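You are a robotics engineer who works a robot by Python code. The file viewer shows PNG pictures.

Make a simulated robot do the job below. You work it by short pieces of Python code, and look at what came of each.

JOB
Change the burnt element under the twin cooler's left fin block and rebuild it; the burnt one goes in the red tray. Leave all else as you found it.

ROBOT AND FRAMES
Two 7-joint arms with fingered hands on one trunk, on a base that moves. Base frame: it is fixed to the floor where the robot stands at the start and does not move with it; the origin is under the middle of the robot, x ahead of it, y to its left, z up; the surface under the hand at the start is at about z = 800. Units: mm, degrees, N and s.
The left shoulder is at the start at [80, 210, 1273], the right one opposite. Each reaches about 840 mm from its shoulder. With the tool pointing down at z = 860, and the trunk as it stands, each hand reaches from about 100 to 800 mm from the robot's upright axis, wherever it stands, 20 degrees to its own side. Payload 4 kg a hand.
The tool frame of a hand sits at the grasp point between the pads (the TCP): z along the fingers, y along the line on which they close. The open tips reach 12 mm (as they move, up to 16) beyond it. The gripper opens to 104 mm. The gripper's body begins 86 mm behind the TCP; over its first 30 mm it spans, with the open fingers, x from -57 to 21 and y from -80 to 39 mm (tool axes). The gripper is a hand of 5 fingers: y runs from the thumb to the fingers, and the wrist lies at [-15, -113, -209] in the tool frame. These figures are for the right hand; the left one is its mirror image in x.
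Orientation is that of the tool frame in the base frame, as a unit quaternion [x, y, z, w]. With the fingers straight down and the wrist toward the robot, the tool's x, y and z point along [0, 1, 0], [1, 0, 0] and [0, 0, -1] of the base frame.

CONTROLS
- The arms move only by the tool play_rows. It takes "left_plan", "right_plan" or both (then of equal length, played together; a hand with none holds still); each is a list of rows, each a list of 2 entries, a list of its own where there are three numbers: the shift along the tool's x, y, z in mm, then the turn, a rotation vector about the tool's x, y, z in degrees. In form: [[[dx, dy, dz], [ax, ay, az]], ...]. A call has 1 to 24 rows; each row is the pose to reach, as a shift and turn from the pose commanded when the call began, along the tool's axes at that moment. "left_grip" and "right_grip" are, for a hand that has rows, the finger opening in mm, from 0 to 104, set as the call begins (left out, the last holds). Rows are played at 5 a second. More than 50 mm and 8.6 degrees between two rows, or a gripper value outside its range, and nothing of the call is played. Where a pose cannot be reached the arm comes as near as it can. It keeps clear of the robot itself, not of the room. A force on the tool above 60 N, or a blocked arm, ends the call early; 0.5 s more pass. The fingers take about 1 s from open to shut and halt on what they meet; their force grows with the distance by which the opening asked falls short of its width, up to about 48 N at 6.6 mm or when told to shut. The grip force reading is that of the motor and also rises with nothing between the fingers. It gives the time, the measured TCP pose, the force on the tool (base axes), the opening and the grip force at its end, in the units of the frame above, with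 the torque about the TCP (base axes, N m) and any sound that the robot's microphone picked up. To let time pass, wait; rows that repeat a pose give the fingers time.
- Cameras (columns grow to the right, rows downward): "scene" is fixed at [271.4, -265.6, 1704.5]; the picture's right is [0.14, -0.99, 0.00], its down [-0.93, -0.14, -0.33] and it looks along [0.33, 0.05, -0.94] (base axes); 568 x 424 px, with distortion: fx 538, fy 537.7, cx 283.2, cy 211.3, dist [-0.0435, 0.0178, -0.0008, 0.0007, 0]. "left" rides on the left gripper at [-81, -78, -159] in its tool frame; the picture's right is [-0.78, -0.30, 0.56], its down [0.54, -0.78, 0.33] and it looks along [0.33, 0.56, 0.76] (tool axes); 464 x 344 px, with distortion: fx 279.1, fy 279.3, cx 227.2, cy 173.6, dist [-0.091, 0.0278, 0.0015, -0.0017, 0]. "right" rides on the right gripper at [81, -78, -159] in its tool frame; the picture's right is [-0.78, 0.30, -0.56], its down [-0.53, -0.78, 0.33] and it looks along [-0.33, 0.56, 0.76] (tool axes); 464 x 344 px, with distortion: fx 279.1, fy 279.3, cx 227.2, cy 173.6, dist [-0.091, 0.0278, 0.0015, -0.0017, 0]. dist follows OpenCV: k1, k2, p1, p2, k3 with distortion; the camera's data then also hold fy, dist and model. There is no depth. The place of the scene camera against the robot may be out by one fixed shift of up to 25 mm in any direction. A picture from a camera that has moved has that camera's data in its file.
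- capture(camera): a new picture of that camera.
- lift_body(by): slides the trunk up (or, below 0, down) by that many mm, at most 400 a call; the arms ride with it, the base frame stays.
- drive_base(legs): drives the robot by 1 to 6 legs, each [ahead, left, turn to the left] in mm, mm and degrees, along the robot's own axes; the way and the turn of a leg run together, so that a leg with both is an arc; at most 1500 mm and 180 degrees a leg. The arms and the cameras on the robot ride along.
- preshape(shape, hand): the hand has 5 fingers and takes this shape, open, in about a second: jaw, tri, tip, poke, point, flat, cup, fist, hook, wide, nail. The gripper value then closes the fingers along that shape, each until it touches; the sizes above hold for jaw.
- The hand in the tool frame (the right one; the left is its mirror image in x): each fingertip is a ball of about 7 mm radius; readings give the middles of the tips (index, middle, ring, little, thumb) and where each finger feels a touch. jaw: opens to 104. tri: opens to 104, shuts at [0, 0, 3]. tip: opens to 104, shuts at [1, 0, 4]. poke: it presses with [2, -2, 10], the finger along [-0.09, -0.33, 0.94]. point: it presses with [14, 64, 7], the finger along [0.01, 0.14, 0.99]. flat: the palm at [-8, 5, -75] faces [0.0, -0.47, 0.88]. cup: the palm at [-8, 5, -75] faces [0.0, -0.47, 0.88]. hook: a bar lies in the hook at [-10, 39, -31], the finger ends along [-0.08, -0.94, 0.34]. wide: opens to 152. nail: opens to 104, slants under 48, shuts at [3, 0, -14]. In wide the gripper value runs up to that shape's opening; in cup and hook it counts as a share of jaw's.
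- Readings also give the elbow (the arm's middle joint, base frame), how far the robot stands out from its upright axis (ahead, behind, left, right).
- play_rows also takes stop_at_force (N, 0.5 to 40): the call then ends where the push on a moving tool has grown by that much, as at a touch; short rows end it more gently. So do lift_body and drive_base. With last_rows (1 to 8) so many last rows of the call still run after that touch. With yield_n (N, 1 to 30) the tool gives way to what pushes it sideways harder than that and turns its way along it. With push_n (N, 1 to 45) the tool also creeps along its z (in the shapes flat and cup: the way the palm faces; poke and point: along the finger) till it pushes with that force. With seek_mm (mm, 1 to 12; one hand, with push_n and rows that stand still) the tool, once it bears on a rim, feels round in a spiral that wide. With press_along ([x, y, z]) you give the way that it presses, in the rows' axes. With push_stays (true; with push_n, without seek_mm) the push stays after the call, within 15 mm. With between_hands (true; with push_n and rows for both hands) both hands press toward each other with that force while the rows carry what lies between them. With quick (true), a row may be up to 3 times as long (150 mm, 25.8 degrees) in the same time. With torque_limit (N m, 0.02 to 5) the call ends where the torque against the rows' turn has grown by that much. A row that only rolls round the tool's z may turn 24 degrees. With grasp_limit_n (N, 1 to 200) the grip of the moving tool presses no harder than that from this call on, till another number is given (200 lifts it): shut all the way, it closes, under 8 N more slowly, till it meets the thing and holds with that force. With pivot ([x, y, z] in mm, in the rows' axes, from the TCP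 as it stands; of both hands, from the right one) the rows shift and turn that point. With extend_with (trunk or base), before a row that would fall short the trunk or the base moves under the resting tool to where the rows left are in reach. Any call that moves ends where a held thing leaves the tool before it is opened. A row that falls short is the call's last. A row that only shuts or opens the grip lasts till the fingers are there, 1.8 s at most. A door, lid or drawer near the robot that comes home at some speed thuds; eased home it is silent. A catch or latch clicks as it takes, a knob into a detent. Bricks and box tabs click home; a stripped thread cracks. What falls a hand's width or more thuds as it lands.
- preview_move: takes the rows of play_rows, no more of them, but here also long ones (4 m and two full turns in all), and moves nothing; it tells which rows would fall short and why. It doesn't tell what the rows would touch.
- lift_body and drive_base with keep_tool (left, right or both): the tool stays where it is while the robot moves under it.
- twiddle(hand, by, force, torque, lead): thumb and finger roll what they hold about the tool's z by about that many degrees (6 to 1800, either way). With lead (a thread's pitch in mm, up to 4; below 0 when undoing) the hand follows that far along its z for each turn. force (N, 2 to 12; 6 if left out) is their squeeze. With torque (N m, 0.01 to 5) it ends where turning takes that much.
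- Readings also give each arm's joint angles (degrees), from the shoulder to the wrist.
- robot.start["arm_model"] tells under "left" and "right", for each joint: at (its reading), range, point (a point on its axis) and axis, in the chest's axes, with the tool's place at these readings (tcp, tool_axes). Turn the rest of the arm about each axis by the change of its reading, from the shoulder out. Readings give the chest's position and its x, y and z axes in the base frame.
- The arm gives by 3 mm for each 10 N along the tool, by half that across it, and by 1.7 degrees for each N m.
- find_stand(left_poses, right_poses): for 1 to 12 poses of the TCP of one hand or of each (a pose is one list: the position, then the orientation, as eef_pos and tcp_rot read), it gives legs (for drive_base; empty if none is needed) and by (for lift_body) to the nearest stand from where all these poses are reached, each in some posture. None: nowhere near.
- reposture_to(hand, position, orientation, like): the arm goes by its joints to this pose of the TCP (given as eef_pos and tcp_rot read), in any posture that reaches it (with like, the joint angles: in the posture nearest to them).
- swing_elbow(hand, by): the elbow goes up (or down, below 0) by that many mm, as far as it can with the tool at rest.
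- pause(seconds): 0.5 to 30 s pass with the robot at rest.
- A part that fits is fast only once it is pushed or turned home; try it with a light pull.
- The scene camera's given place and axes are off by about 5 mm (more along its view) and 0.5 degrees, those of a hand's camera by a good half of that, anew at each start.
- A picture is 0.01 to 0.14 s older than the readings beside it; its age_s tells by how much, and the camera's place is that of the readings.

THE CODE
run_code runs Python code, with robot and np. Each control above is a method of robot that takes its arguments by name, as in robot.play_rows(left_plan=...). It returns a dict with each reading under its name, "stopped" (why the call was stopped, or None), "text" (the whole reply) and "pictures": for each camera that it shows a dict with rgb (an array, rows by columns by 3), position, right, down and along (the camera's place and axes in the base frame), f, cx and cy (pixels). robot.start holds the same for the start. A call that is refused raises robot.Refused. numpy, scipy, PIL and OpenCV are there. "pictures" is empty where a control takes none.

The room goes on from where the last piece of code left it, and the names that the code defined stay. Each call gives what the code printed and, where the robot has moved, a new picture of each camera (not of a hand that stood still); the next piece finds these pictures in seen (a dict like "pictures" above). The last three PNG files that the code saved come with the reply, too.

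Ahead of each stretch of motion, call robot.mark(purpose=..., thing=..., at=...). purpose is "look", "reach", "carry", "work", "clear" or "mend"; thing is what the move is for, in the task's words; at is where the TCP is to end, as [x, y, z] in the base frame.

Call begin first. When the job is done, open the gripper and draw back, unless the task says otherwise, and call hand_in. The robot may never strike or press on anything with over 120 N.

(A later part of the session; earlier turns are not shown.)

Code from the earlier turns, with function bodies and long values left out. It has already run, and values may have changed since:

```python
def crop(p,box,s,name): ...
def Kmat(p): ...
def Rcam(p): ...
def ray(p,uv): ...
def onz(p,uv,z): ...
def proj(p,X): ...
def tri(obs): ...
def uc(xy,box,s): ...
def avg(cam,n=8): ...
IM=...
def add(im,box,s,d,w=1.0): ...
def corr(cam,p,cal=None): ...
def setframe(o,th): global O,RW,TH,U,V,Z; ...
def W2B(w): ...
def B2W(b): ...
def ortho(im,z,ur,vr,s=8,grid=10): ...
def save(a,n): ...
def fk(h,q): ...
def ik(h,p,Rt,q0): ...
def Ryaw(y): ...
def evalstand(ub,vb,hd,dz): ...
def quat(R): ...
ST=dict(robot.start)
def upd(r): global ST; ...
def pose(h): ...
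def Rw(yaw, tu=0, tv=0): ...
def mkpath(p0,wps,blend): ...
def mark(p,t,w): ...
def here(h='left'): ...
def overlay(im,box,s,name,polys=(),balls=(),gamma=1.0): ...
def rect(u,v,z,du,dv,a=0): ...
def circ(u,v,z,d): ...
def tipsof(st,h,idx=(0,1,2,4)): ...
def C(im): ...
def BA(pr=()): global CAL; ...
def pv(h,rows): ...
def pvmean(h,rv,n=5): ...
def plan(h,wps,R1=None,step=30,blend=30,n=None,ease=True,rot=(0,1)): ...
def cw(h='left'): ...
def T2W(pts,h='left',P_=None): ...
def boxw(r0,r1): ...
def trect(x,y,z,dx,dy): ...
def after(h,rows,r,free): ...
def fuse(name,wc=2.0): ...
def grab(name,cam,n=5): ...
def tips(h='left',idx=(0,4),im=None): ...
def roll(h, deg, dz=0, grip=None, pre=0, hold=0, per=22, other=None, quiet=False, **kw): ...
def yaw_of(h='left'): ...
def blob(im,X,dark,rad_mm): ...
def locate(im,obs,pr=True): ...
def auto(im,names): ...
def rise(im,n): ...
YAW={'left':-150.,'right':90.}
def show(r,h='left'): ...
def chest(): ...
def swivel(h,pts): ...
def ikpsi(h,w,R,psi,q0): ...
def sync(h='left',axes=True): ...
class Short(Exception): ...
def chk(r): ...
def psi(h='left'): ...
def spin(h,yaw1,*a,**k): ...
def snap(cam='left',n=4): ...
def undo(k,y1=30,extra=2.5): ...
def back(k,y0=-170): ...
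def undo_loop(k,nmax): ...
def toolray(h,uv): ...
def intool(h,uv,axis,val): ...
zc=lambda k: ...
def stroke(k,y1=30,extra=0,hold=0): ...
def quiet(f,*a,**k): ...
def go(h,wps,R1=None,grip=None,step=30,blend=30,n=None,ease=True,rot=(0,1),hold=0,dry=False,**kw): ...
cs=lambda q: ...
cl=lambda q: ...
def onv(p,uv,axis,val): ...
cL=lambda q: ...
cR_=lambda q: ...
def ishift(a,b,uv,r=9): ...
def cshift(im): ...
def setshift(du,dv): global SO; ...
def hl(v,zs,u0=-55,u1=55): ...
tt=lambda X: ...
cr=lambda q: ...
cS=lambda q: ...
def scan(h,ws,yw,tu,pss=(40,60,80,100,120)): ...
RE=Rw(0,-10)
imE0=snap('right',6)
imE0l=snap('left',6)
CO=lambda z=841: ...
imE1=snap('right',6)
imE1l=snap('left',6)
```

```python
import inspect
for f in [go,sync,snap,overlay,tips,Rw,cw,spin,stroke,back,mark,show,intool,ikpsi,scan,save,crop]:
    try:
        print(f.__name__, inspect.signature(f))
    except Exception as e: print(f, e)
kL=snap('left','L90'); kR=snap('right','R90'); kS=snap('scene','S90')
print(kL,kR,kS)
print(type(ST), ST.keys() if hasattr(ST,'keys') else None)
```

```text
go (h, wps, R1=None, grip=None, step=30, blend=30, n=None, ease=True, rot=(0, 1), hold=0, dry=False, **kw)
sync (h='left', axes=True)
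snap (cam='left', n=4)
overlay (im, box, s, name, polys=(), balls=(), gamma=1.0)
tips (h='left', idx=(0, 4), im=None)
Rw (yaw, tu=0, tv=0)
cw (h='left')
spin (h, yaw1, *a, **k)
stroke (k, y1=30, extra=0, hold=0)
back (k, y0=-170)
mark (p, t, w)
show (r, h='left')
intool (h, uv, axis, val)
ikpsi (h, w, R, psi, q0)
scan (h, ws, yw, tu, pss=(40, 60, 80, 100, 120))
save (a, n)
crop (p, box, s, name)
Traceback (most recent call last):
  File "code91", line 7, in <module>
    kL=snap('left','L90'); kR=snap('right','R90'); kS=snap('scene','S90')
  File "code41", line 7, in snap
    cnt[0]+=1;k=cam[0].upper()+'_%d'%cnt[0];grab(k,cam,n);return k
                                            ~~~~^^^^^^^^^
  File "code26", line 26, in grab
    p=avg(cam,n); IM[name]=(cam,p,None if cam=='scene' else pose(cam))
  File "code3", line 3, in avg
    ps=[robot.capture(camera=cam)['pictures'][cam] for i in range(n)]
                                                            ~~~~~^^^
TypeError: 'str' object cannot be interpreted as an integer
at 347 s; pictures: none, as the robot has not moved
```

```python
kL=snap('left'); kR=snap('right'); kS=snap('scene')
print(kL,kR,kS)
from PIL import Image
def big(k,s,name,box=None):
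    a=IM[k][1]['rgb']
    a=np.clip(a,0,255).astype(np.uint8)
    if box: a=a[box[1]:box[3],box[0]:box[2]]
    Image.fromarray(a).resize((int(a.shape[1]*s),int(a.shape[0]*s)),Image.LANCZOS).save(name)
big(kL,2.5,'L.png');big(kR,2.5,'R.png');big(kS,2,'S.png')
print(ST)
```

```text
-24.6, -7.2, -54.8], [-36.0, -8.0, -62.2], [1.3, -29.0, -14.7]], 'right_joint angles': [7.1, 47.3, -79.5, 103.2, 9.1, -108.4, 70.1], 'right_elbow': [327.9, -364.6, 984.5], 'trunk travel left (down, up)': [-567.0, 273.0], 'robot x, y, heading': [131.9, -27.7, -18.1], 'stands out': [482.0, 270.0, 564.0, 316.0], 'chest position': [133.1, -29.1, 1192.5], 'chest axes': [[0.9495, -0.3137, -0.002], [0.3137, 0.9495, -0.0012], [0.0023, 0.0005, 1.0]], 'pictures': {'scene': {'position': array([ 271.4, -265.6, 1704.5]), 'right': array([ 0.1442, -0.9896,  0.    ]), 'down': array([-0.9345, -0.1362, -0.3289]), 'along': array([ 0.3255,  0.0474, -0.9444]), 'f': 538.0, 'cx': 283.2, 'cy': 211.3, 'fy': 537.7, 'dist': array([-0.0435,  0.0178, -0.0008,  0.0007,  0.    ]), 'model': 'radial', 'age_s': 0.043, 'rgb': array([[[116, 114, 108],
        [117, 113, 107],
        [118, 114, 107],
        ...,
        [149, 150, 141],
        [150, 150, 142],
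        [151, 150, 142]],

       [[116, 114, 107],
        [117, 114, 107],
        [115, 113, 106],
        ...,
        [149, 150, 141],
        [150, 150, 142],
        [150, 150, 142]],

       [[116, 115, 107],
        [116, 114, 106],
        [115, 114, 106],
        ...,
        [149, 150, 141],
        [150, 151, 142],
        [149, 150, 141]],

       ...,

       [[ 59,  57,  58],
        [ 59,  58,  58],
        [ 59,  58,  58],
        ...,
        [ 42,  43,  43],
        [ 42,  43,  44],
        [ 40,  41,  42]],

       [[ 58,  56,  56],
        [ 57,  57,  57],
        [ 56,  56,  56],
        ...,
        [ 43,  44,  44],
        [ 43,  44,  44],
        [ 42,  43,  43]],

       [[ 58,  56,  55],
        [ 56,  56,  55],
        [ 56,  56,  56],
        ...,
        [ 44,  45,  44],
        [ 43,  44,  44],
        [ 43,  43,  44]]], shape=(424, 568, 3), dtype=uint8)}, 'right': {'position': array([ 267.5, -173.1, 1183.2]), 'right': array([ 0.2953, -0.7776,  0.5552]), 'down': array([-0.7778, -0.5332, -0.3329]), 'along': array([ 0.5548, -0.3335, -0.7622]), 'f': 279.1, 'cx': 227.2, 'cy': 173.6, 'fy': 279.3, 'dist': array([-0.091 ,  0.0278,  0.0015, -0.0017,  0.    ]), 'model': 'radial', 'age_s': 0.047, 'rgb': array([[[ 79,  86,  94],
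        [ 80,  86,  95],
        [ 79,  86,  94],
        ...,
        [170, 173, 166],
        [171, 174, 168],
        [172, 173, 168]],

       [[ 80,  86,  93],
        [ 79,  86,  93],
        [ 80,  86,  95],
        ...,
        [171, 173, 167],
        [172, 174, 169],
        [172, 174, 169]],

       [[ 79,  84,  91],
        [ 79,  85,  92],
        [ 80,  86,  93],
        ...,
        [171, 173, 167],
        [171, 174, 168],
        [171, 174, 168]],

       ...,

       [[ 70,  72,  79],
        [ 76,  78,  87],
        [ 85,  87,  98],
        ...,
        [ 98,  99,  98],
        [ 96,  97,  96],
        [ 91,  92,  91]],

       [[ 67,  69,  76],
        [ 71,  72,  81],
        [ 84,  87,  98],
        ...,
        [ 96,  97,  97],
        [ 90,  91,  90],
        [ 84,  85,  85]],

       [[ 70,  71,  78],
        [ 71,  74,  82],
        [ 84,  86,  97],
        ...,
        [ 92,  93,  93],
        [ 85,  86,  86],
        [ 78,  80,  80]]], shape=(344, 464, 3), dtype=uint8)}, 'left': {'position': array([ 511.8,  -25.4, 1214.6]), 'right': array([-0.2978, -0.7753, -0.5569]), 'down': array([-0.7764,  0.5362, -0.3313]), 'along': array([ 0.5556,  0.3337, -0.7616]), 'f': 279.1, 'cx': 227.2, 'cy': 173.6, 'fy': 279.3, 'dist': array([-0.091 ,  0.0278,  0.0015, -0.0017,  0.    ]), 'model': 'radial', 'age_s': 0.042, 'rgb': array([[[163, 159, 150],
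        [163, 159, 150],
        [163, 159, 150],
        ...,
        [176, 168, 160],
        [169, 163, 155],
        [163, 157, 148]],

       [[166, 161, 152],
        [164, 159, 150],
        [163, 158, 149],
        ...,
        [164, 158, 149],
        [147, 141, 133],
        [144, 140, 131]],

       [[164, 160, 151],
        [164, 159, 150],
        [164, 160, 150],
        ...,
        [142, 139, 129],
        [135, 133, 123],
        [132, 133, 122]],

       ...,

       [[108, 107, 106],
        [105, 104, 102],
        [100,  99,  96],
        ...,
        [155, 145, 123],
        [156, 145, 123],
        [156, 145, 122]],

       [[111, 110, 109],
        [108, 107, 105],
        [106, 105, 103],
        ...,
        [156, 146, 124],
        [156, 146, 124],
        [156, 145, 123]],

       [[113, 112, 111],
        [109, 108, 106],
        [106, 106, 103],
        ...,
        [156, 146, 125],
        [158, 147, 125],
        [156, 146, 123]]], shape=(344, 464, 3), dtype=uint8)}}, 'arm_model': {'left': {'at': [-14.93, 46.79, -6.77, 84.43, -7.67, -96.02, 17.91], 'range': [[-107.0, 107.0], [-66.0, 124.0], [-147.0, 147.0], [2.0, 147.0], [-164.0, 164.0], [-115.0, 115.0], [-172.0, 172.0]], 'point': [[77.0, 210.6, 70.2], [77.2, 210.6, 0.2], [140.7, 193.7, -61.3], [276.4, 159.9, -219.2], [329.9, 133.8, -141.3], [470.7, 71.5, -7.5], [513.0, 71.4, -63.3]], 'axis': [[-0.0022, 0.0005, 1.0], [-0.2576, -0.9663, -0.0001], [-0.7058, 0.1881, 0.683], [-0.3336, -0.9388, -0.0862], [-0.6904, 0.3056, -0.6557], [-0.245, -0.9516, -0.1855], [-0.6045, 0.0003, 0.7966]], 'slides': [False, False, False, False, False, False, False], 'tcp': [584.9, 56.4, -216.3], 'tool_axes': [[0.0, 1.0, -0.0004], [1.0, 0.0, 0.0034], [0.0034, -0.0004, -1.0]]}, 'right': {'at': [4.68, 6.51, 17.35, 140.75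, 12.25, -111.71, -14.27], 'range': [[-107.0, 107.0], [-66.0, 124.0], [-147.0, 147.0], [2.0, 147.0], [-164.0, 164.0], [-115.0, 115.0], [-172.0, 172.0]], 'point': [[77.0, -209.4, 70.4], [77.2, -209.4, 0.4], [87.5, -210.3, -89.0], [93.3, -204.8, -299.8], [124.9, -220.9, -208.4], [225.5, -267.7, -37.2], [267.9, -267.8, -93.0]], 'axis': [[0.0022, -0.0005, -1.0], [-0.0817, -0.9967, 0.0003], [0.1152, -0.0097, -0.9933], [-0.3732, -0.9271, -0.0342], [0.4932, -0.2295, 0.8391], [-0.198, -0.9689, -0.1486], [0.6047, -0.0014, -0.7965]], 'slides': [False, False, False, False, False, False, False], 'tcp': [339.8, -253.0, -246.1], 'tool_axes': [[0.0017, 1.0, -0.0005], [1.0, -0.0017, 0.0036], [0.0036, -0.0005, -1.0]]}}, "left joints allow a turn about the tool's z of": [150.0, -130.0], 'left_mean force': [-0.22, -0.2, 0.26], 'left_touch': [[-0.1, 19.6, 4.3], None, None, None, [0.6, -20.7, 2.4]], 'right_mean force': [-0.12, -0.21, -0.24], 'heard': 'pop', 'stopped in row 8 (left hand)': "the force on the tool changed by as much as was asked; the commanded pose now lies on the row's line, as far along as the tool got", 'fingers rolled': -360.0, 'strokes': 3, "right joints allow a turn about the tool's z of": [10.0, -240.0], 'left hand out of reach, approached as far as the arm can': "row 12 (row 12: the arm would meet the robot's body; short by 7.0 mm and 3.0 degrees)", 'stopped in row 4 (left hand)': "the force on the tool changed by as much as was asked; the commanded pose now lies on the row's line, as far along as the tool got", 'stopped in row 5 (left hand)': "the force on the tool changed by as much as was asked; the commanded pose now lies on the row's line, as far along as the tool got", 'stopped in row 7 (left hand)': "the force on the tool changed by as much as was asked; the commanded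 pose now lies on the row's line, as far along as the tool got", 'stopped in row 6 (left hand)': "the force on the tool changed by as much as was asked; the commanded pose now lies on the row's line, as far along as the tool got", 'stopped in row 12 (left hand)': "the force on the tool changed by as much as was asked; the commanded pose now lies on the row's line, as far along as the tool got", 'stopped in row 11 (left hand)': "the force on the tool changed by as much as was asked; the commanded pose now lies on the row's line, as far along as the tool got", 'right_touch': [None, [-14.9, 37.0, -23.0], None, None, None], 'stopped in row 10 (right hand)': "the force on the tool changed by as much as was asked; the commanded pose now lies on the row's line, as far along as the tool got"}
at 347 s; pictures: L.png, R.png, S.png
```

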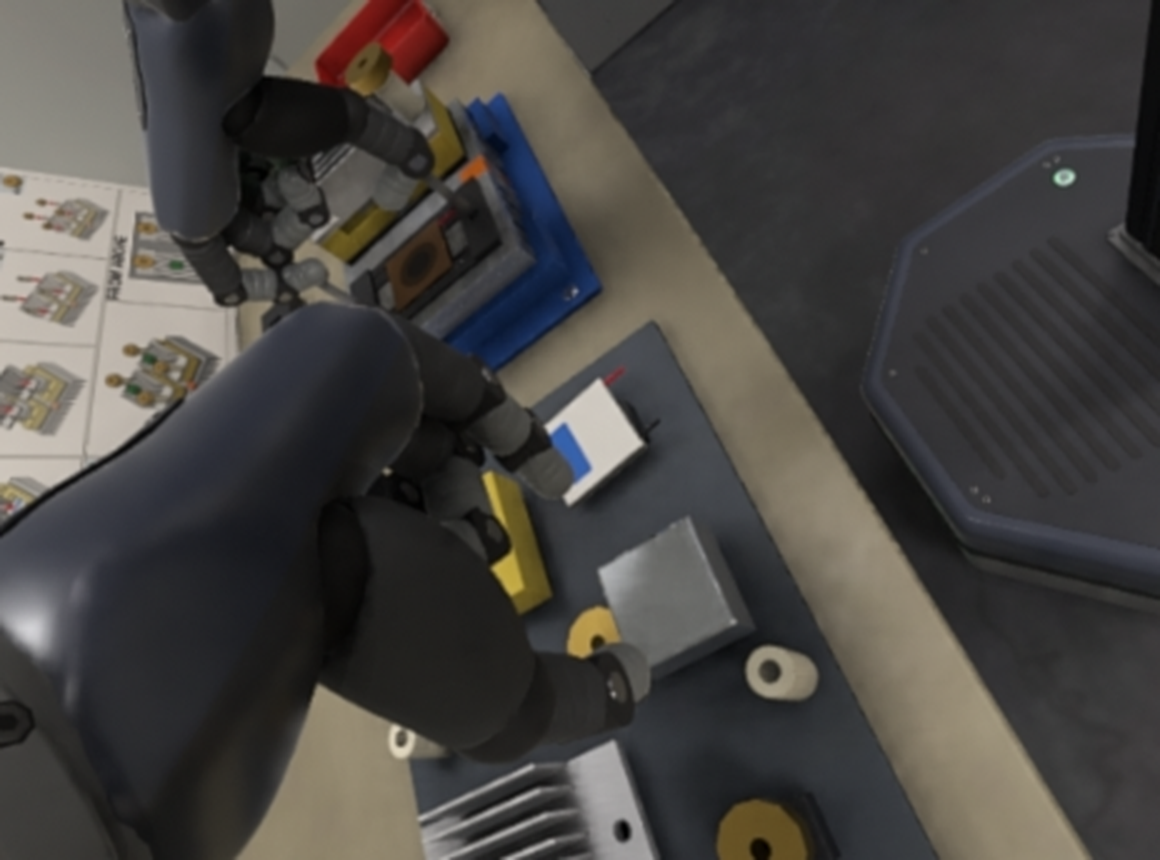

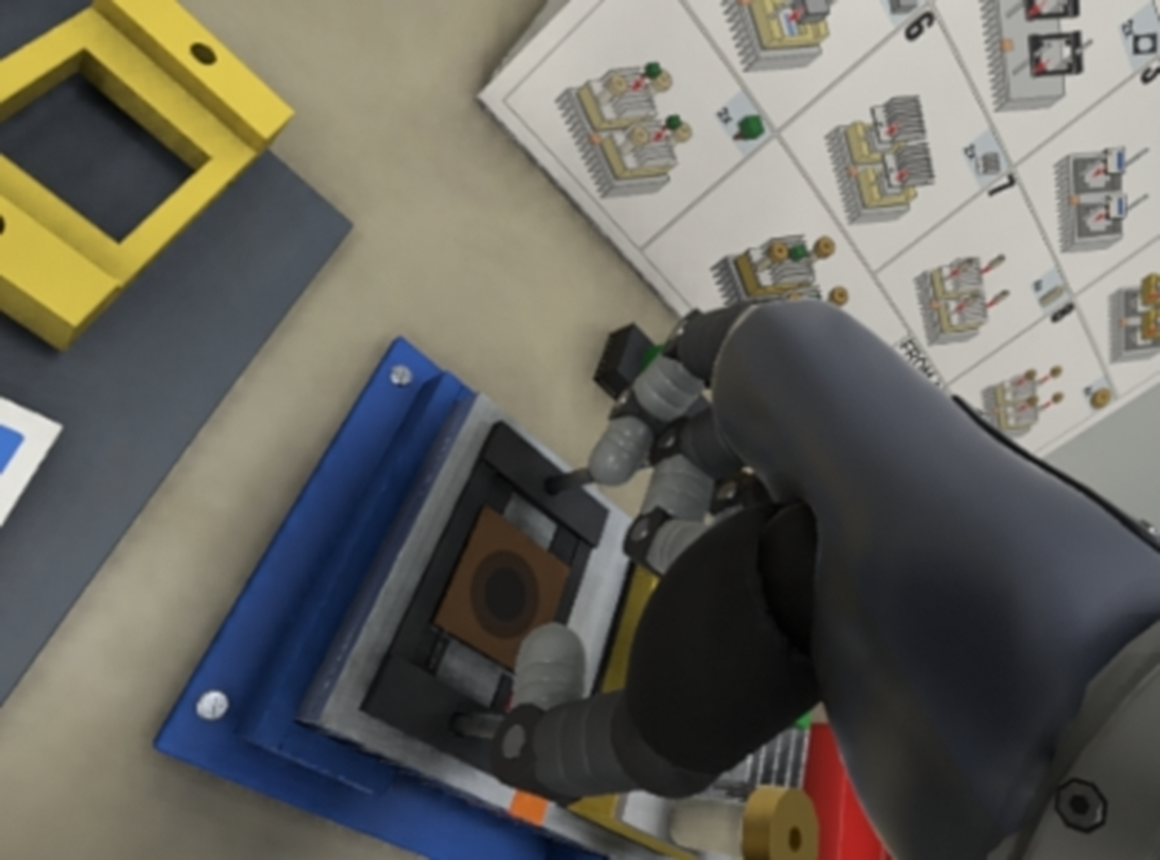

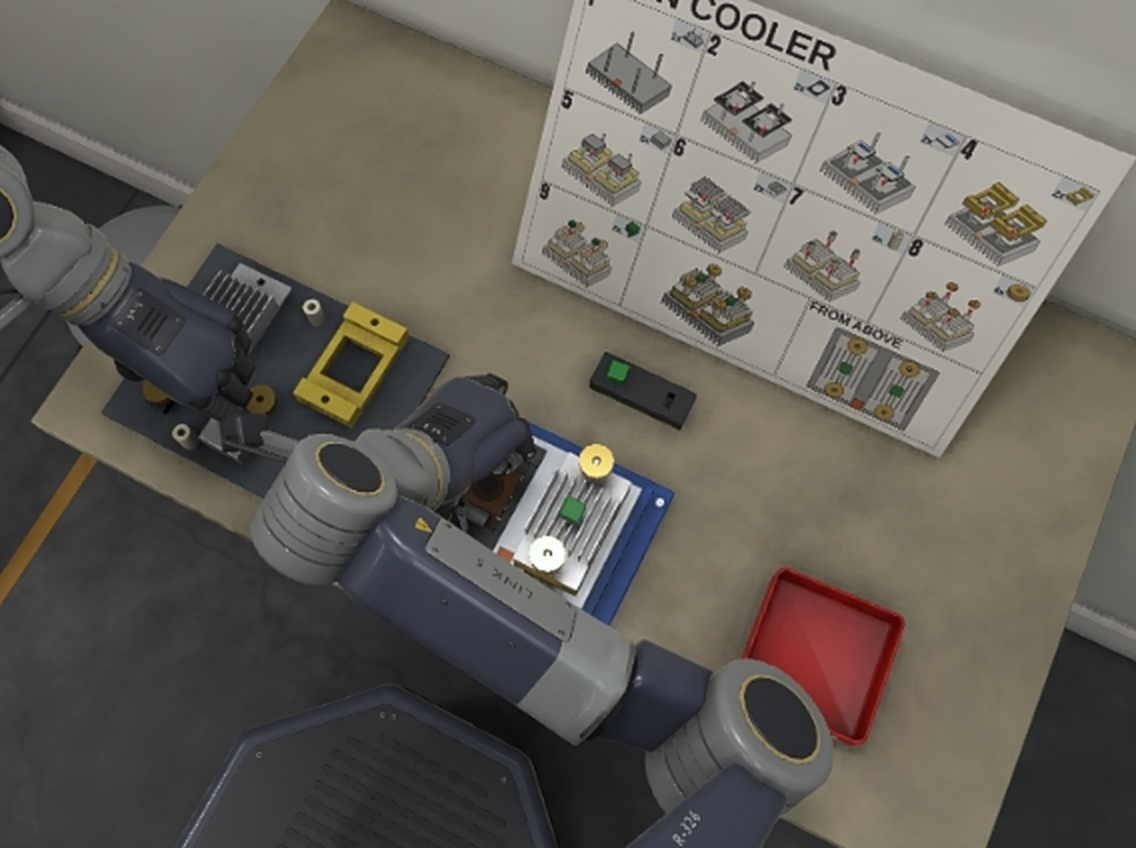

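```python
for k,v in ST.items():
    if k not in('pictures','arm_model','text'): print(k,v)
big(kL,6,'L.png',(40,0,250,170));big(kR,6,'R.png',(130,90,340,344))
```

```text
stopped stopped in row 10 (right hand): the force on the tool changed by as much as was asked; the commanded pose now lies on the row's line, as far along as the tool got
time_s 346.9
left_eef_pos [538.0, 65.9, 888.5]
left_tcp_rot [0.987, -0.162, -0.002, 0.001]
left_wrist_force [-0.7, -1.0, -0.5]
left_ft_torque [-0.02, 0.04, 0.02]
left_finger_gap 46.6
left_grasp_force 0.0
left_shape tip
left_fingertips [[-0.2, 29.8, 4.2], [9.6, -3.9, -47.7], [25.4, -6.7, -55.3], [36.5, -8.5, -62.2], [-0.2, -31.7, 3.3]]
left_joint angles [78.4, 69.5, -95.4, 105.9, 102.5, -74.2, -66.6]
left_elbow [394.3, 397.5, 1091.2]
right_eef_pos [526.4, -152.9, 873.5]
right_tcp_rot [0.808, 0.583, -0.072, 0.049]
right_wrist_force [-0.4, 0.2, 0.6]
right_ft_torque [0.02, -0.02, 0.03]
right_finger_gap 42.2
right_grasp_force 0.1
right_shape nail
right_fingertips [[1.1, 27.8, -14.0], [-8.9, -4.5, -47.1], [-24.6, -7.2, -54.8], [-36.0, -8.0, -62.2], [1.3, -29.0, -14.7]]
right_joint angles [7.1, 47.3, -79.5, 103.2, 9.1, -108.4, 70.1]
right_elbow [327.9, -364.6, 984.5]
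trunk travel left (down, up) [-567.0, 273.0]
robot x, y, heading [131.9, -27.7, -18.1]
stands out [482.0, 270.0, 564.0, 316.0]
chest position [133.1, -29.1, 1192.5]
chest axes [[0.9495, -0.3137, -0.002], [0.3137, 0.9495, -0.0012], [0.0023, 0.0005, 1.0]]
left joints allow a turn about the tool's z of [150.0, -130.0]
left_mean force [-0.22, -0.2, 0.26]
left_touch [[-0.1, 19.6, 4.3], None, None, None, [0.6, -20.7, 2.4]]
right_mean force [-0.12, -0.21, -0.24]
heard pop
stopped in row 8 (left hand) the force on the tool changed by as much as was asked; the commanded pose now lies on the row's line, as far along as the tool got
fingers rolled -360.0
strokes 3
right joints allow a turn about the tool's z of [10.0, -240.0]
left hand out of reach, approached as far as the arm can row 12 (row 12: the arm would meet the robot's body; short by 7.0 mm and 3.0 degrees)
stopped in row 4 (left hand) the force on the tool changed by as much as was asked; the commanded pose now lies on the row's line, as far along as the tool got
stopped in row 5 (left hand) the force on the tool changed by as much as was asked; the commanded pose now lies on the row's line, as far along as the tool got
stopped in row 7 (left hand) the force on the tool changed by as much as was asked; the commanded pose now lies on the row's line, as far along as the tool got
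stopped in row 6 (left hand) the force on the tool changed by as much as was asked; the commanded pose now lies on the row's line, as far along as the tool got
stopped in row 12 (left hand) the force on the tool changed by as much as was asked; the commanded pose now lies on the row's line, as far along as the tool got
stopped in row 11 (left hand) the force on the tool changed by as much as was asked; the commanded pose now lies on the row's line, as far along as the tool got
right_touch [None, [-14.9, 37.0, -23.0], None, None, None]
stopped in row 10 (right hand) the force on the tool changed by as much as was asked; the commanded pose now lies on the row's line, as far along as the tool got
at 347 s; pictures: L.png, R.png
```

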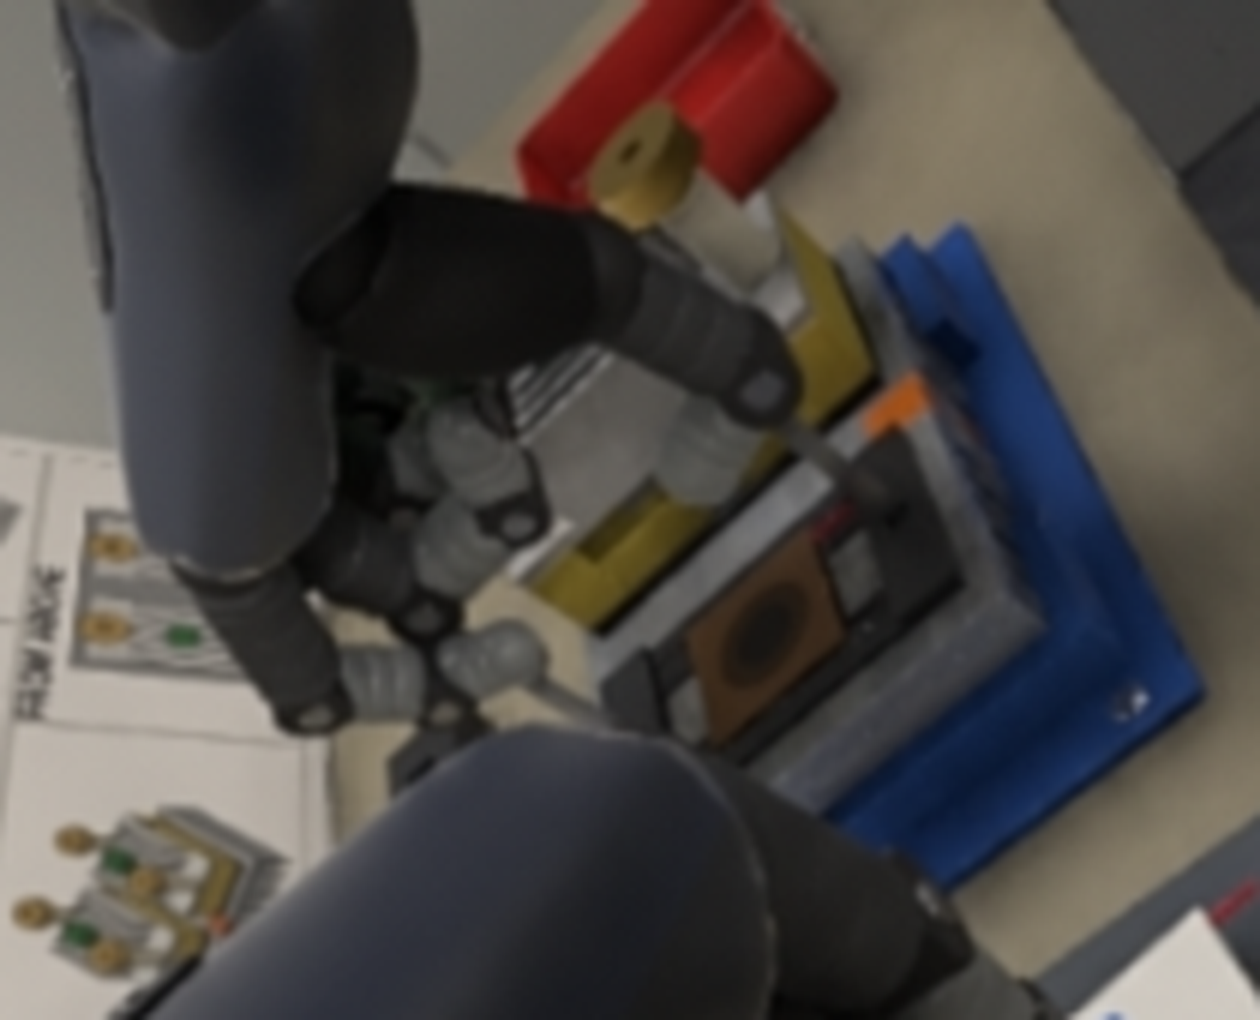

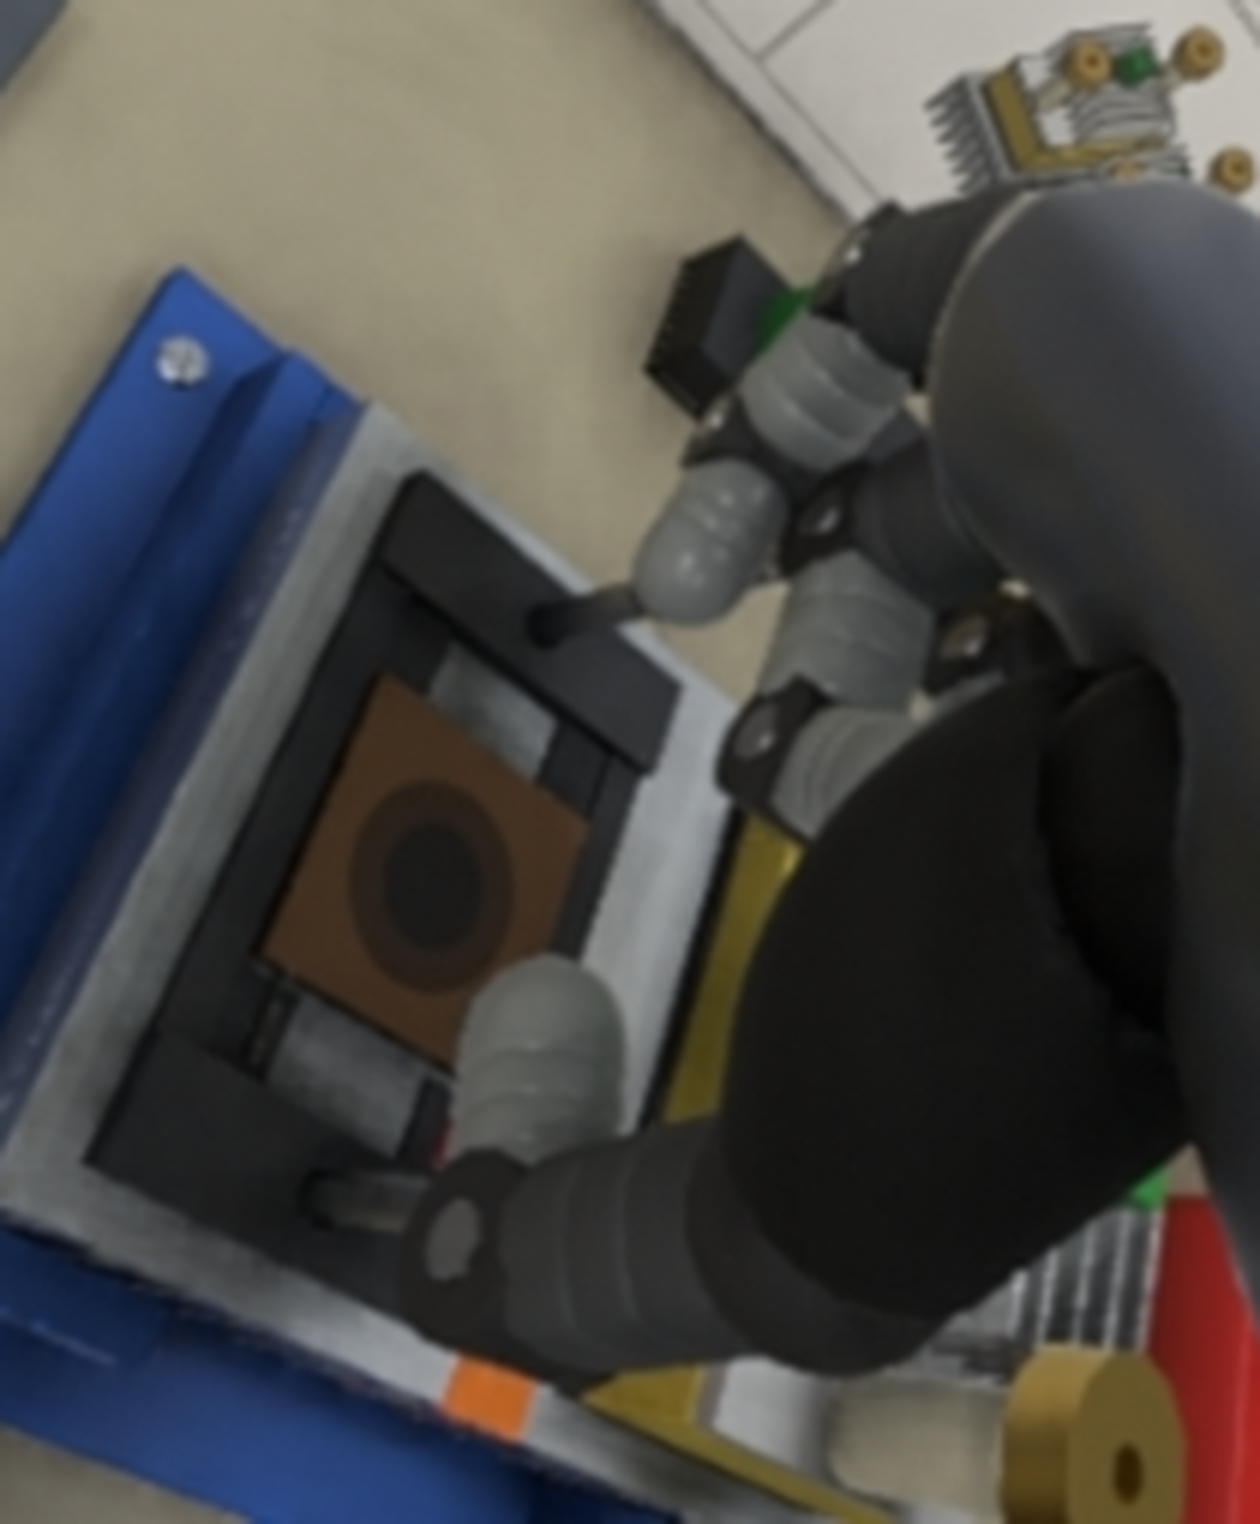

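```python
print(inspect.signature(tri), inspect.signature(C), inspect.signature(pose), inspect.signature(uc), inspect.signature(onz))
c=C(kR); print(type(c), c if not isinstance(c,dict) else {k:v for k,v in c.items() if k!='rgb'})
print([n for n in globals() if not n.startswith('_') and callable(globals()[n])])
import dis
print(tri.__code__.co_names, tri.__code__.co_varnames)
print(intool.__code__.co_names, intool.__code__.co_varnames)
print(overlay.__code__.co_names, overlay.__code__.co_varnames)
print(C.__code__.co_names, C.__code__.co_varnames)
```

```text
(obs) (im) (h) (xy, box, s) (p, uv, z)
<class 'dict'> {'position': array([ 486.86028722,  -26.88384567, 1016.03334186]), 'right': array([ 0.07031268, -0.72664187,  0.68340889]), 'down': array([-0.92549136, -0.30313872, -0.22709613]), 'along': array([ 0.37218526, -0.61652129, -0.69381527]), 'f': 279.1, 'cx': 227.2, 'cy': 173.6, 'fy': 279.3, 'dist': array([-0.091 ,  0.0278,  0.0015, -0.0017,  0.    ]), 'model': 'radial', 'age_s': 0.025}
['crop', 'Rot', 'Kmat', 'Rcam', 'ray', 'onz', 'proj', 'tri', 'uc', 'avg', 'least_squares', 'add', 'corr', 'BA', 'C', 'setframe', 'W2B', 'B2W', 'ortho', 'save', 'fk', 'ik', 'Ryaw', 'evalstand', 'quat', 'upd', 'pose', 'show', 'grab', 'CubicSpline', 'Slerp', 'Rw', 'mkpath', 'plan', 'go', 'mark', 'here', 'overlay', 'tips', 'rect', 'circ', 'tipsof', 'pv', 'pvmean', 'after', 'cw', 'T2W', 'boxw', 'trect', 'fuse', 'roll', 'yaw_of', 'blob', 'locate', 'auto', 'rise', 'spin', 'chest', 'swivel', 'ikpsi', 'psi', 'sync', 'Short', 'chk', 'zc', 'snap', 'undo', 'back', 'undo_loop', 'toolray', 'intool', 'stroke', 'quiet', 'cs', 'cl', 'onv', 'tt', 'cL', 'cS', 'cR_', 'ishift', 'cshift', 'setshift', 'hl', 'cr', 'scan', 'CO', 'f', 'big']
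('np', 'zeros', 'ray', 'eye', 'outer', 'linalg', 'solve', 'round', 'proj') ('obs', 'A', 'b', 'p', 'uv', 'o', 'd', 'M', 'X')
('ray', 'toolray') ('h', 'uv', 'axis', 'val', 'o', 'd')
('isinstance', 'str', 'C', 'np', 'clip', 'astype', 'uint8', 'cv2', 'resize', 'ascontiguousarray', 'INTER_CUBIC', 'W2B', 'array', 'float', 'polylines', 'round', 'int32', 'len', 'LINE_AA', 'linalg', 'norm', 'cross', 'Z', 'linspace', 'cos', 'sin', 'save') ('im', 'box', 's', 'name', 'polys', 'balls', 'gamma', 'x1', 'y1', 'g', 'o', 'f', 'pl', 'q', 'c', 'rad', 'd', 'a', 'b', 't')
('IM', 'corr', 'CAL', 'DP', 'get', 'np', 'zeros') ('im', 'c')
at 347 s; pictures: none, as the robot has not moved
```

```python
cLc=C(kL); cRc=C(kR)
pR,RRm=pose('right')
print(pR,RRm)
obs={'iPIP':((318,716),(848,252)),'iDIP':((445,712),(712,425)),'mPIP':((423,615),(820,517)),'mDIP':((518,522),(758,735)),'tIP':((762,390),(452,1238)),'itip':((505,657),(695,560)),'ttip':((700,460),(540,1030))}
def pxL(p): return np.array([40+p[0]/6-0.5,p[1]/6-0.5])
def pxR(p): return np.array([130+p[0]/6-0.5,90+p[1]/6-0.5])
for k,(a,b) in obs.items():
    r=tri([(cLc,pxL(a)),(cRc,pxR(b))])
    X=r[0] if isinstance(r,tuple) else r
    print(k,np.round(RRm.T@(X-pR),1), r[1] if isinstance(r,tuple) else '')
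```

```text
[ 526.4 -152.9  873.5] [[ 0.31008719  0.94886328 -0.05919799]
 [ 0.93475605 -0.31565131 -0.16308088]
 [-0.17342738 -0.00476639 -0.98483513]]
iPIP [ 10.4  53.8 -43.3] [array([-0.28,  0.02]), array([-0.31,  0.34])]
iDIP [  7.   43.  -19.8] [array([ 0.44, -0.12]), array([ 0.42, -0.63])]
mPIP [ -2.8  30.6 -32.3] [array([ 0.38, -0.1 ]), array([ 0.37, -0.57])]
mDIP [ -2.3   2.1 -32.4] [array([ 0.21, -0.11]), array([ 0.17, -0.41])]
tIP [  8.9 -52.2 -24.8] [array([ 0.26, -0.38]), array([ 0.05, -1.02])]
itip [  0.7  29.1 -14.3] [array([ 0.26, -0.1 ]), array([ 0.23, -0.41])]
ttip [  3.2 -31.1 -18.3] [array([-0.15,  0.15]), array([-0.08,  0.43])]
at 347 s; pictures: none, as the robot has not moved
```

```python
import cv2
def handmodel(shape='nail',op=42):
    # right hand, tool frame: list of (name,p0,r0,p1,r1)
    d=(op-42)/2
    M=[]
    if shape=='nail':
        it=np.array([1.1,28+d,-14.2]);iD=np.array([0.5,43+d*0.9,-20]);iP=np.array([1,54+d*0.6,-43.3]);iM=np.array([3,30,-80])
        tt_=np.array([1.3,-28.6-d,-14.5]);tI=np.array([0,-52.2-d*0.9,-24.8]);tM=np.array([0,-41-d*0.5,-55]);tC=np.array([2,-25,-98])
    M+=[('iD',it,7,iD,7.5),('iMid',iD,7.5,iP,9),('iProx',iP,9.5,iM,10.5)]
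    M+=[('tD',tt_,7.5,tI,9),('tProx',tI,9.5,tM,11),('then',tM+np.array([0,3,-8]),14,tC,16)]
    M+=[('mD',np.array([-8.9,-4.5,-47.1]),7,np.array([-10,2,-32.4]),8),('mMid',np.array([-10,2,-32.4]),8,np.array([-12,31,-32]),9.5),('mProx',np.array([-12,31,-32]),10.5,np.array([-14,33,-78]),10.5)]
    M+=[('rD',np.array([-24.6,-7.2,-54.8]),7,np.array([-26,-1,-40]),7.5),('rMid',np.array([-26,-1,-40]),7.5,np.array([-29,26,-38]),9),('rProx',np.array([-29,26,-38]),9.5,np.array([-31,29,-80]),10)]
    M+=[('lD',np.array([-36,-8,-62.2]),6.5,np.array([-39,-3,-49]),7.5),('lMid',np.array([-39,-3,-49]),7.5,np.array([-44,18,-50]),8),('lProx',np.array([-44,18,-50]),8.5,np.array([-47,20,-85]),9)]
    return M
def mballs(M,p,R,mir=False,n=4):
    out=[]
    for nm,a,ra,b,rb in M:
        for t in np.linspace(0,1,n):
            q=a+(b-a)*t
            if mir:q=q*np.array([-1,1,1])
            out.append((p+R@q,ra+(rb-ra)*t,nm))
    return out
def drawballs(k,balls,box,s,name,gamma=0.7,cam=None):
    c=cam or C(k);a=(255*(np.clip(IM[k][1]['rgb'],0,255)/255)**gamma).astype(np.uint8)[box[1]:box[3],box[0]:box[2]]
    g=cv2.resize(np.ascontiguousarray(a),None,fx=s,fy=s,interpolation=cv2.INTER_CUBIC)
    cols={'i':(255,0,0),'t':(0,255,0),'m':(255,255,0),'r':(0,255,255),'l':(255,0,255)}
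    for q,r,nm in balls:
        d=q-c['position'];d/=np.linalg.norm(d);e1=np.cross(d,Z);e1/=np.linalg.norm(e1);e2=np.cross(d,e1)
        pts=np.array([proj(c,q+r*(np.cos(t)*e1+np.sin(t)*e2)) for t in np.linspace(0,2*np.pi,30)]).reshape(-1,2)
        pts=(pts-np.array(box[:2])+0.5)*s
        cv2.polylines(g,[np.round(pts).astype(np.int32)],True,cols.get(nm[0],(255,255,255)),1,cv2.LINE_AA)
    save(g,name)
B=mballs(handmodel(),pR,RRm,n=3)
drawballs(kL,B,(40,0,250,170),6,'L.png');drawballs(kR,B,(130,90,400,344),5,'R.png');drawballs(kS,B,(180,160,340,300),7,'S.png')
```

```text
at 347 s; pictures: L.png, R.png, S.png
```

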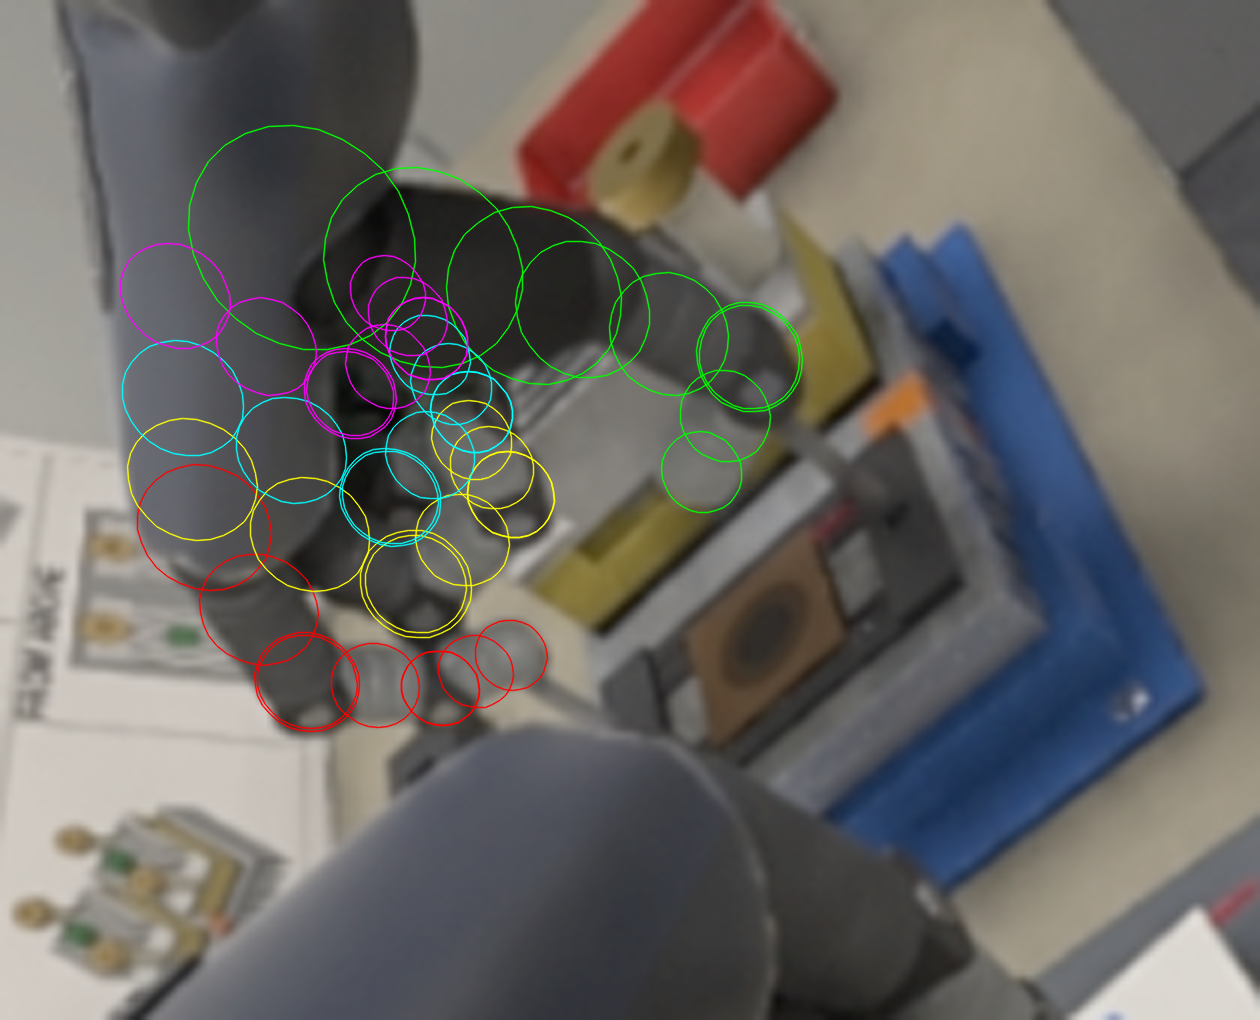

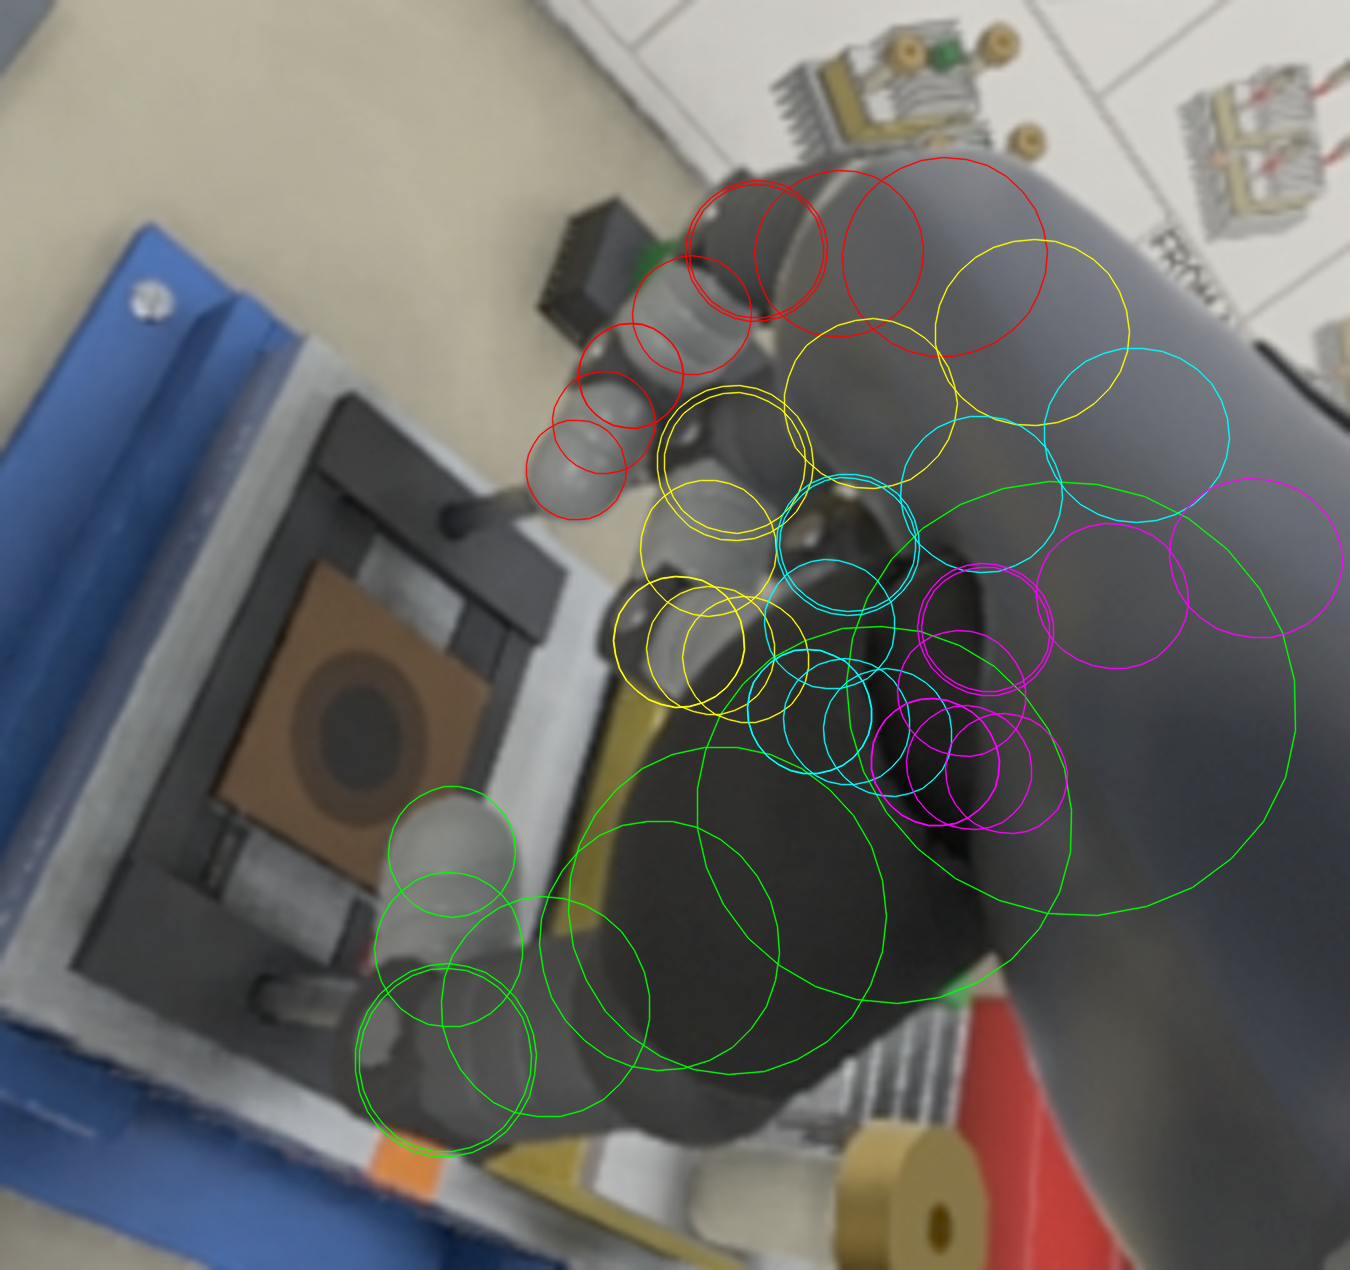

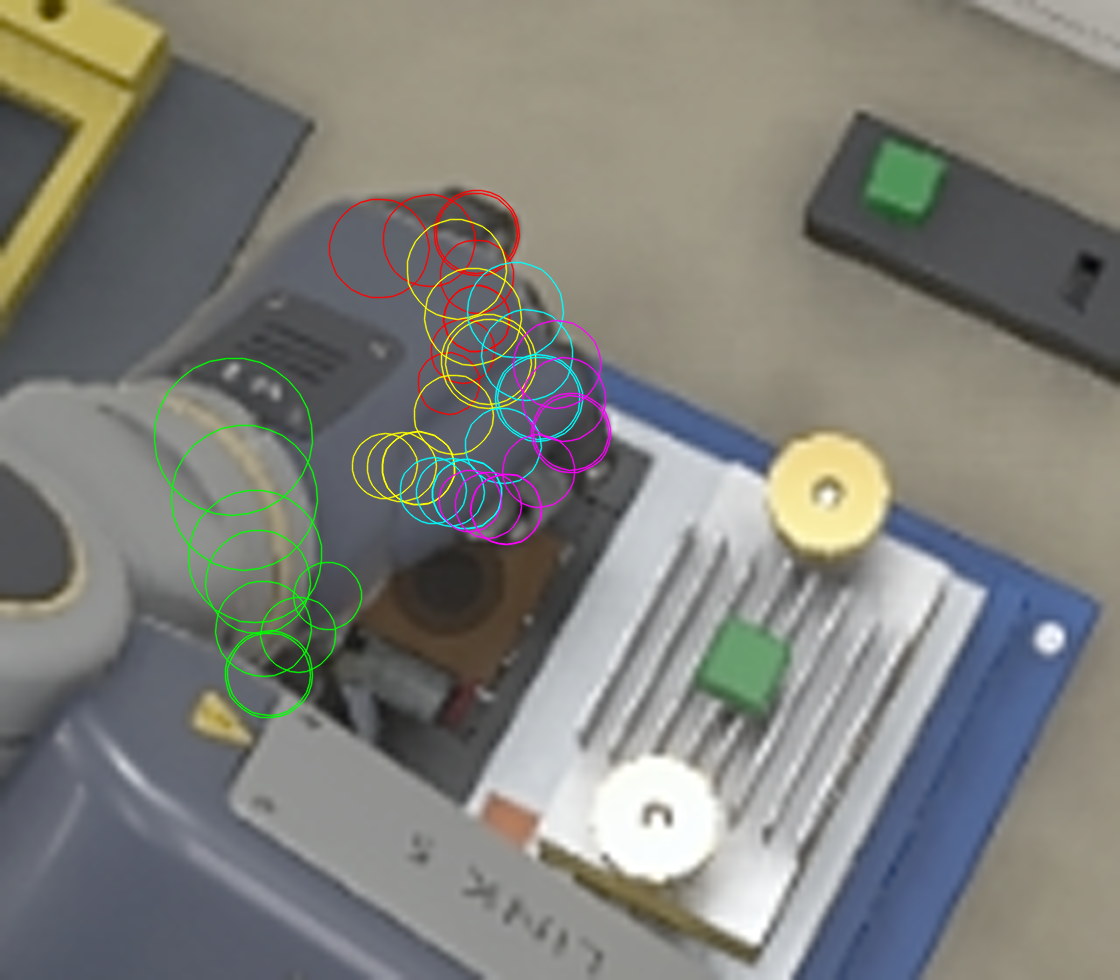

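```python
def RWm(R): return RW.T@R if False else R
print(Rw(0,-10), RW)
def Rwork(R): # tool axes in work coords
    return np.array([U,V,Z])@R
def clear(h,w,R,op,shape='nail'):
    Rk=Rwork(R);res={}
    for q,r,nm in mballs(handmodel(shape,op),np.array(w,float),Rk,mir=(h=='left'),n=9):
        for sn,s in(('B',(41.1+SO[0],0.3+SO[1])),('F',(-41+SO[0],-0.1+SO[1]))):
            d=np.hypot(np.hypot(q[0]-s[0],q[1]-s[1]),max(0,q[2]-901))-r-2.5
            key=(sn,nm)
            res[key]=min(res.get(key,99),d)
    return sorted([(round(v,1),k) for k,v in res.items()])[:6]
print('now',clear('right',(0.2,10.5,873.5),Rw(0,-10),42))
for lean in(8,10,14):
  for off in(10.5,12):
    R=Rw(0,-lean);Rk=Rwork(R)
    tipc=Rk@np.array([-1.2,0,-14.3])
    w=np.array([-0.35,off,844.5])-tipc
    print(lean,off,np.round(w,1),clear('left',w,R,42))
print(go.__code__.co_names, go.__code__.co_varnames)
```

```text
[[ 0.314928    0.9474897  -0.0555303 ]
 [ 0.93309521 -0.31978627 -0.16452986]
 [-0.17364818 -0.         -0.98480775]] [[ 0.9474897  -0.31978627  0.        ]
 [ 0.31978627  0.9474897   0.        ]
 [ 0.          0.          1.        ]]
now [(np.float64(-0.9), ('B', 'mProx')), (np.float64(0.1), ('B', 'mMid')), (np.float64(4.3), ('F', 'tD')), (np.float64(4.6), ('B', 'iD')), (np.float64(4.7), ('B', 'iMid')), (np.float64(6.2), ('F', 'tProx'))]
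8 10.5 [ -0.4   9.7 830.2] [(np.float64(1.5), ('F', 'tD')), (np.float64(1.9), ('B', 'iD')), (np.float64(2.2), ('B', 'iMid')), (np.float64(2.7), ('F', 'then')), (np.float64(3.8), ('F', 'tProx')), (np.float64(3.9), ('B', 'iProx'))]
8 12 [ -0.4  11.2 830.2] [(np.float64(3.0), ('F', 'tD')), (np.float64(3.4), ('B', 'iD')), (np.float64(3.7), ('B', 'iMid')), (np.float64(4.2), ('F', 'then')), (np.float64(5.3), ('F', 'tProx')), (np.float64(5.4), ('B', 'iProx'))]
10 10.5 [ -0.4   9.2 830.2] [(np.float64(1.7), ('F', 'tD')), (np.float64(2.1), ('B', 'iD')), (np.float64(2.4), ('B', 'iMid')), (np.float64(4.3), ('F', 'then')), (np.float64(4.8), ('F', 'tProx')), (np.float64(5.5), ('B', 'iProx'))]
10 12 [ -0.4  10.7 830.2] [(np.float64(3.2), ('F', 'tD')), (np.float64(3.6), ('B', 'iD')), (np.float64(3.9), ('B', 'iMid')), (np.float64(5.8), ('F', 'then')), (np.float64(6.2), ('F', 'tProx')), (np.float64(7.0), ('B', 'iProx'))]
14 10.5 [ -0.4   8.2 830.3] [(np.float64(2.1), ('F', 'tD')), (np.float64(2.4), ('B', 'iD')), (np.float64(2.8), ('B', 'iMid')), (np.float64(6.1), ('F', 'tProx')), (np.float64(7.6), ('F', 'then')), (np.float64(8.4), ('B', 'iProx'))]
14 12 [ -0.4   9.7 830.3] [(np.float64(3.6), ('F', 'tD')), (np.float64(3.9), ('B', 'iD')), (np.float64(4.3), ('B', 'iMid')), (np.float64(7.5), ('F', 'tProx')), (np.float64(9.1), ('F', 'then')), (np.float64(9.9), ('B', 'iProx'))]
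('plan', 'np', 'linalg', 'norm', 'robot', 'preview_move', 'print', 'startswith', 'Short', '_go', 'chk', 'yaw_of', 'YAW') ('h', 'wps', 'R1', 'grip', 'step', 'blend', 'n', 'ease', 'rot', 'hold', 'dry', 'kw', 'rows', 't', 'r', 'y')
at 347 s; pictures: none, as the robot has not moved
```

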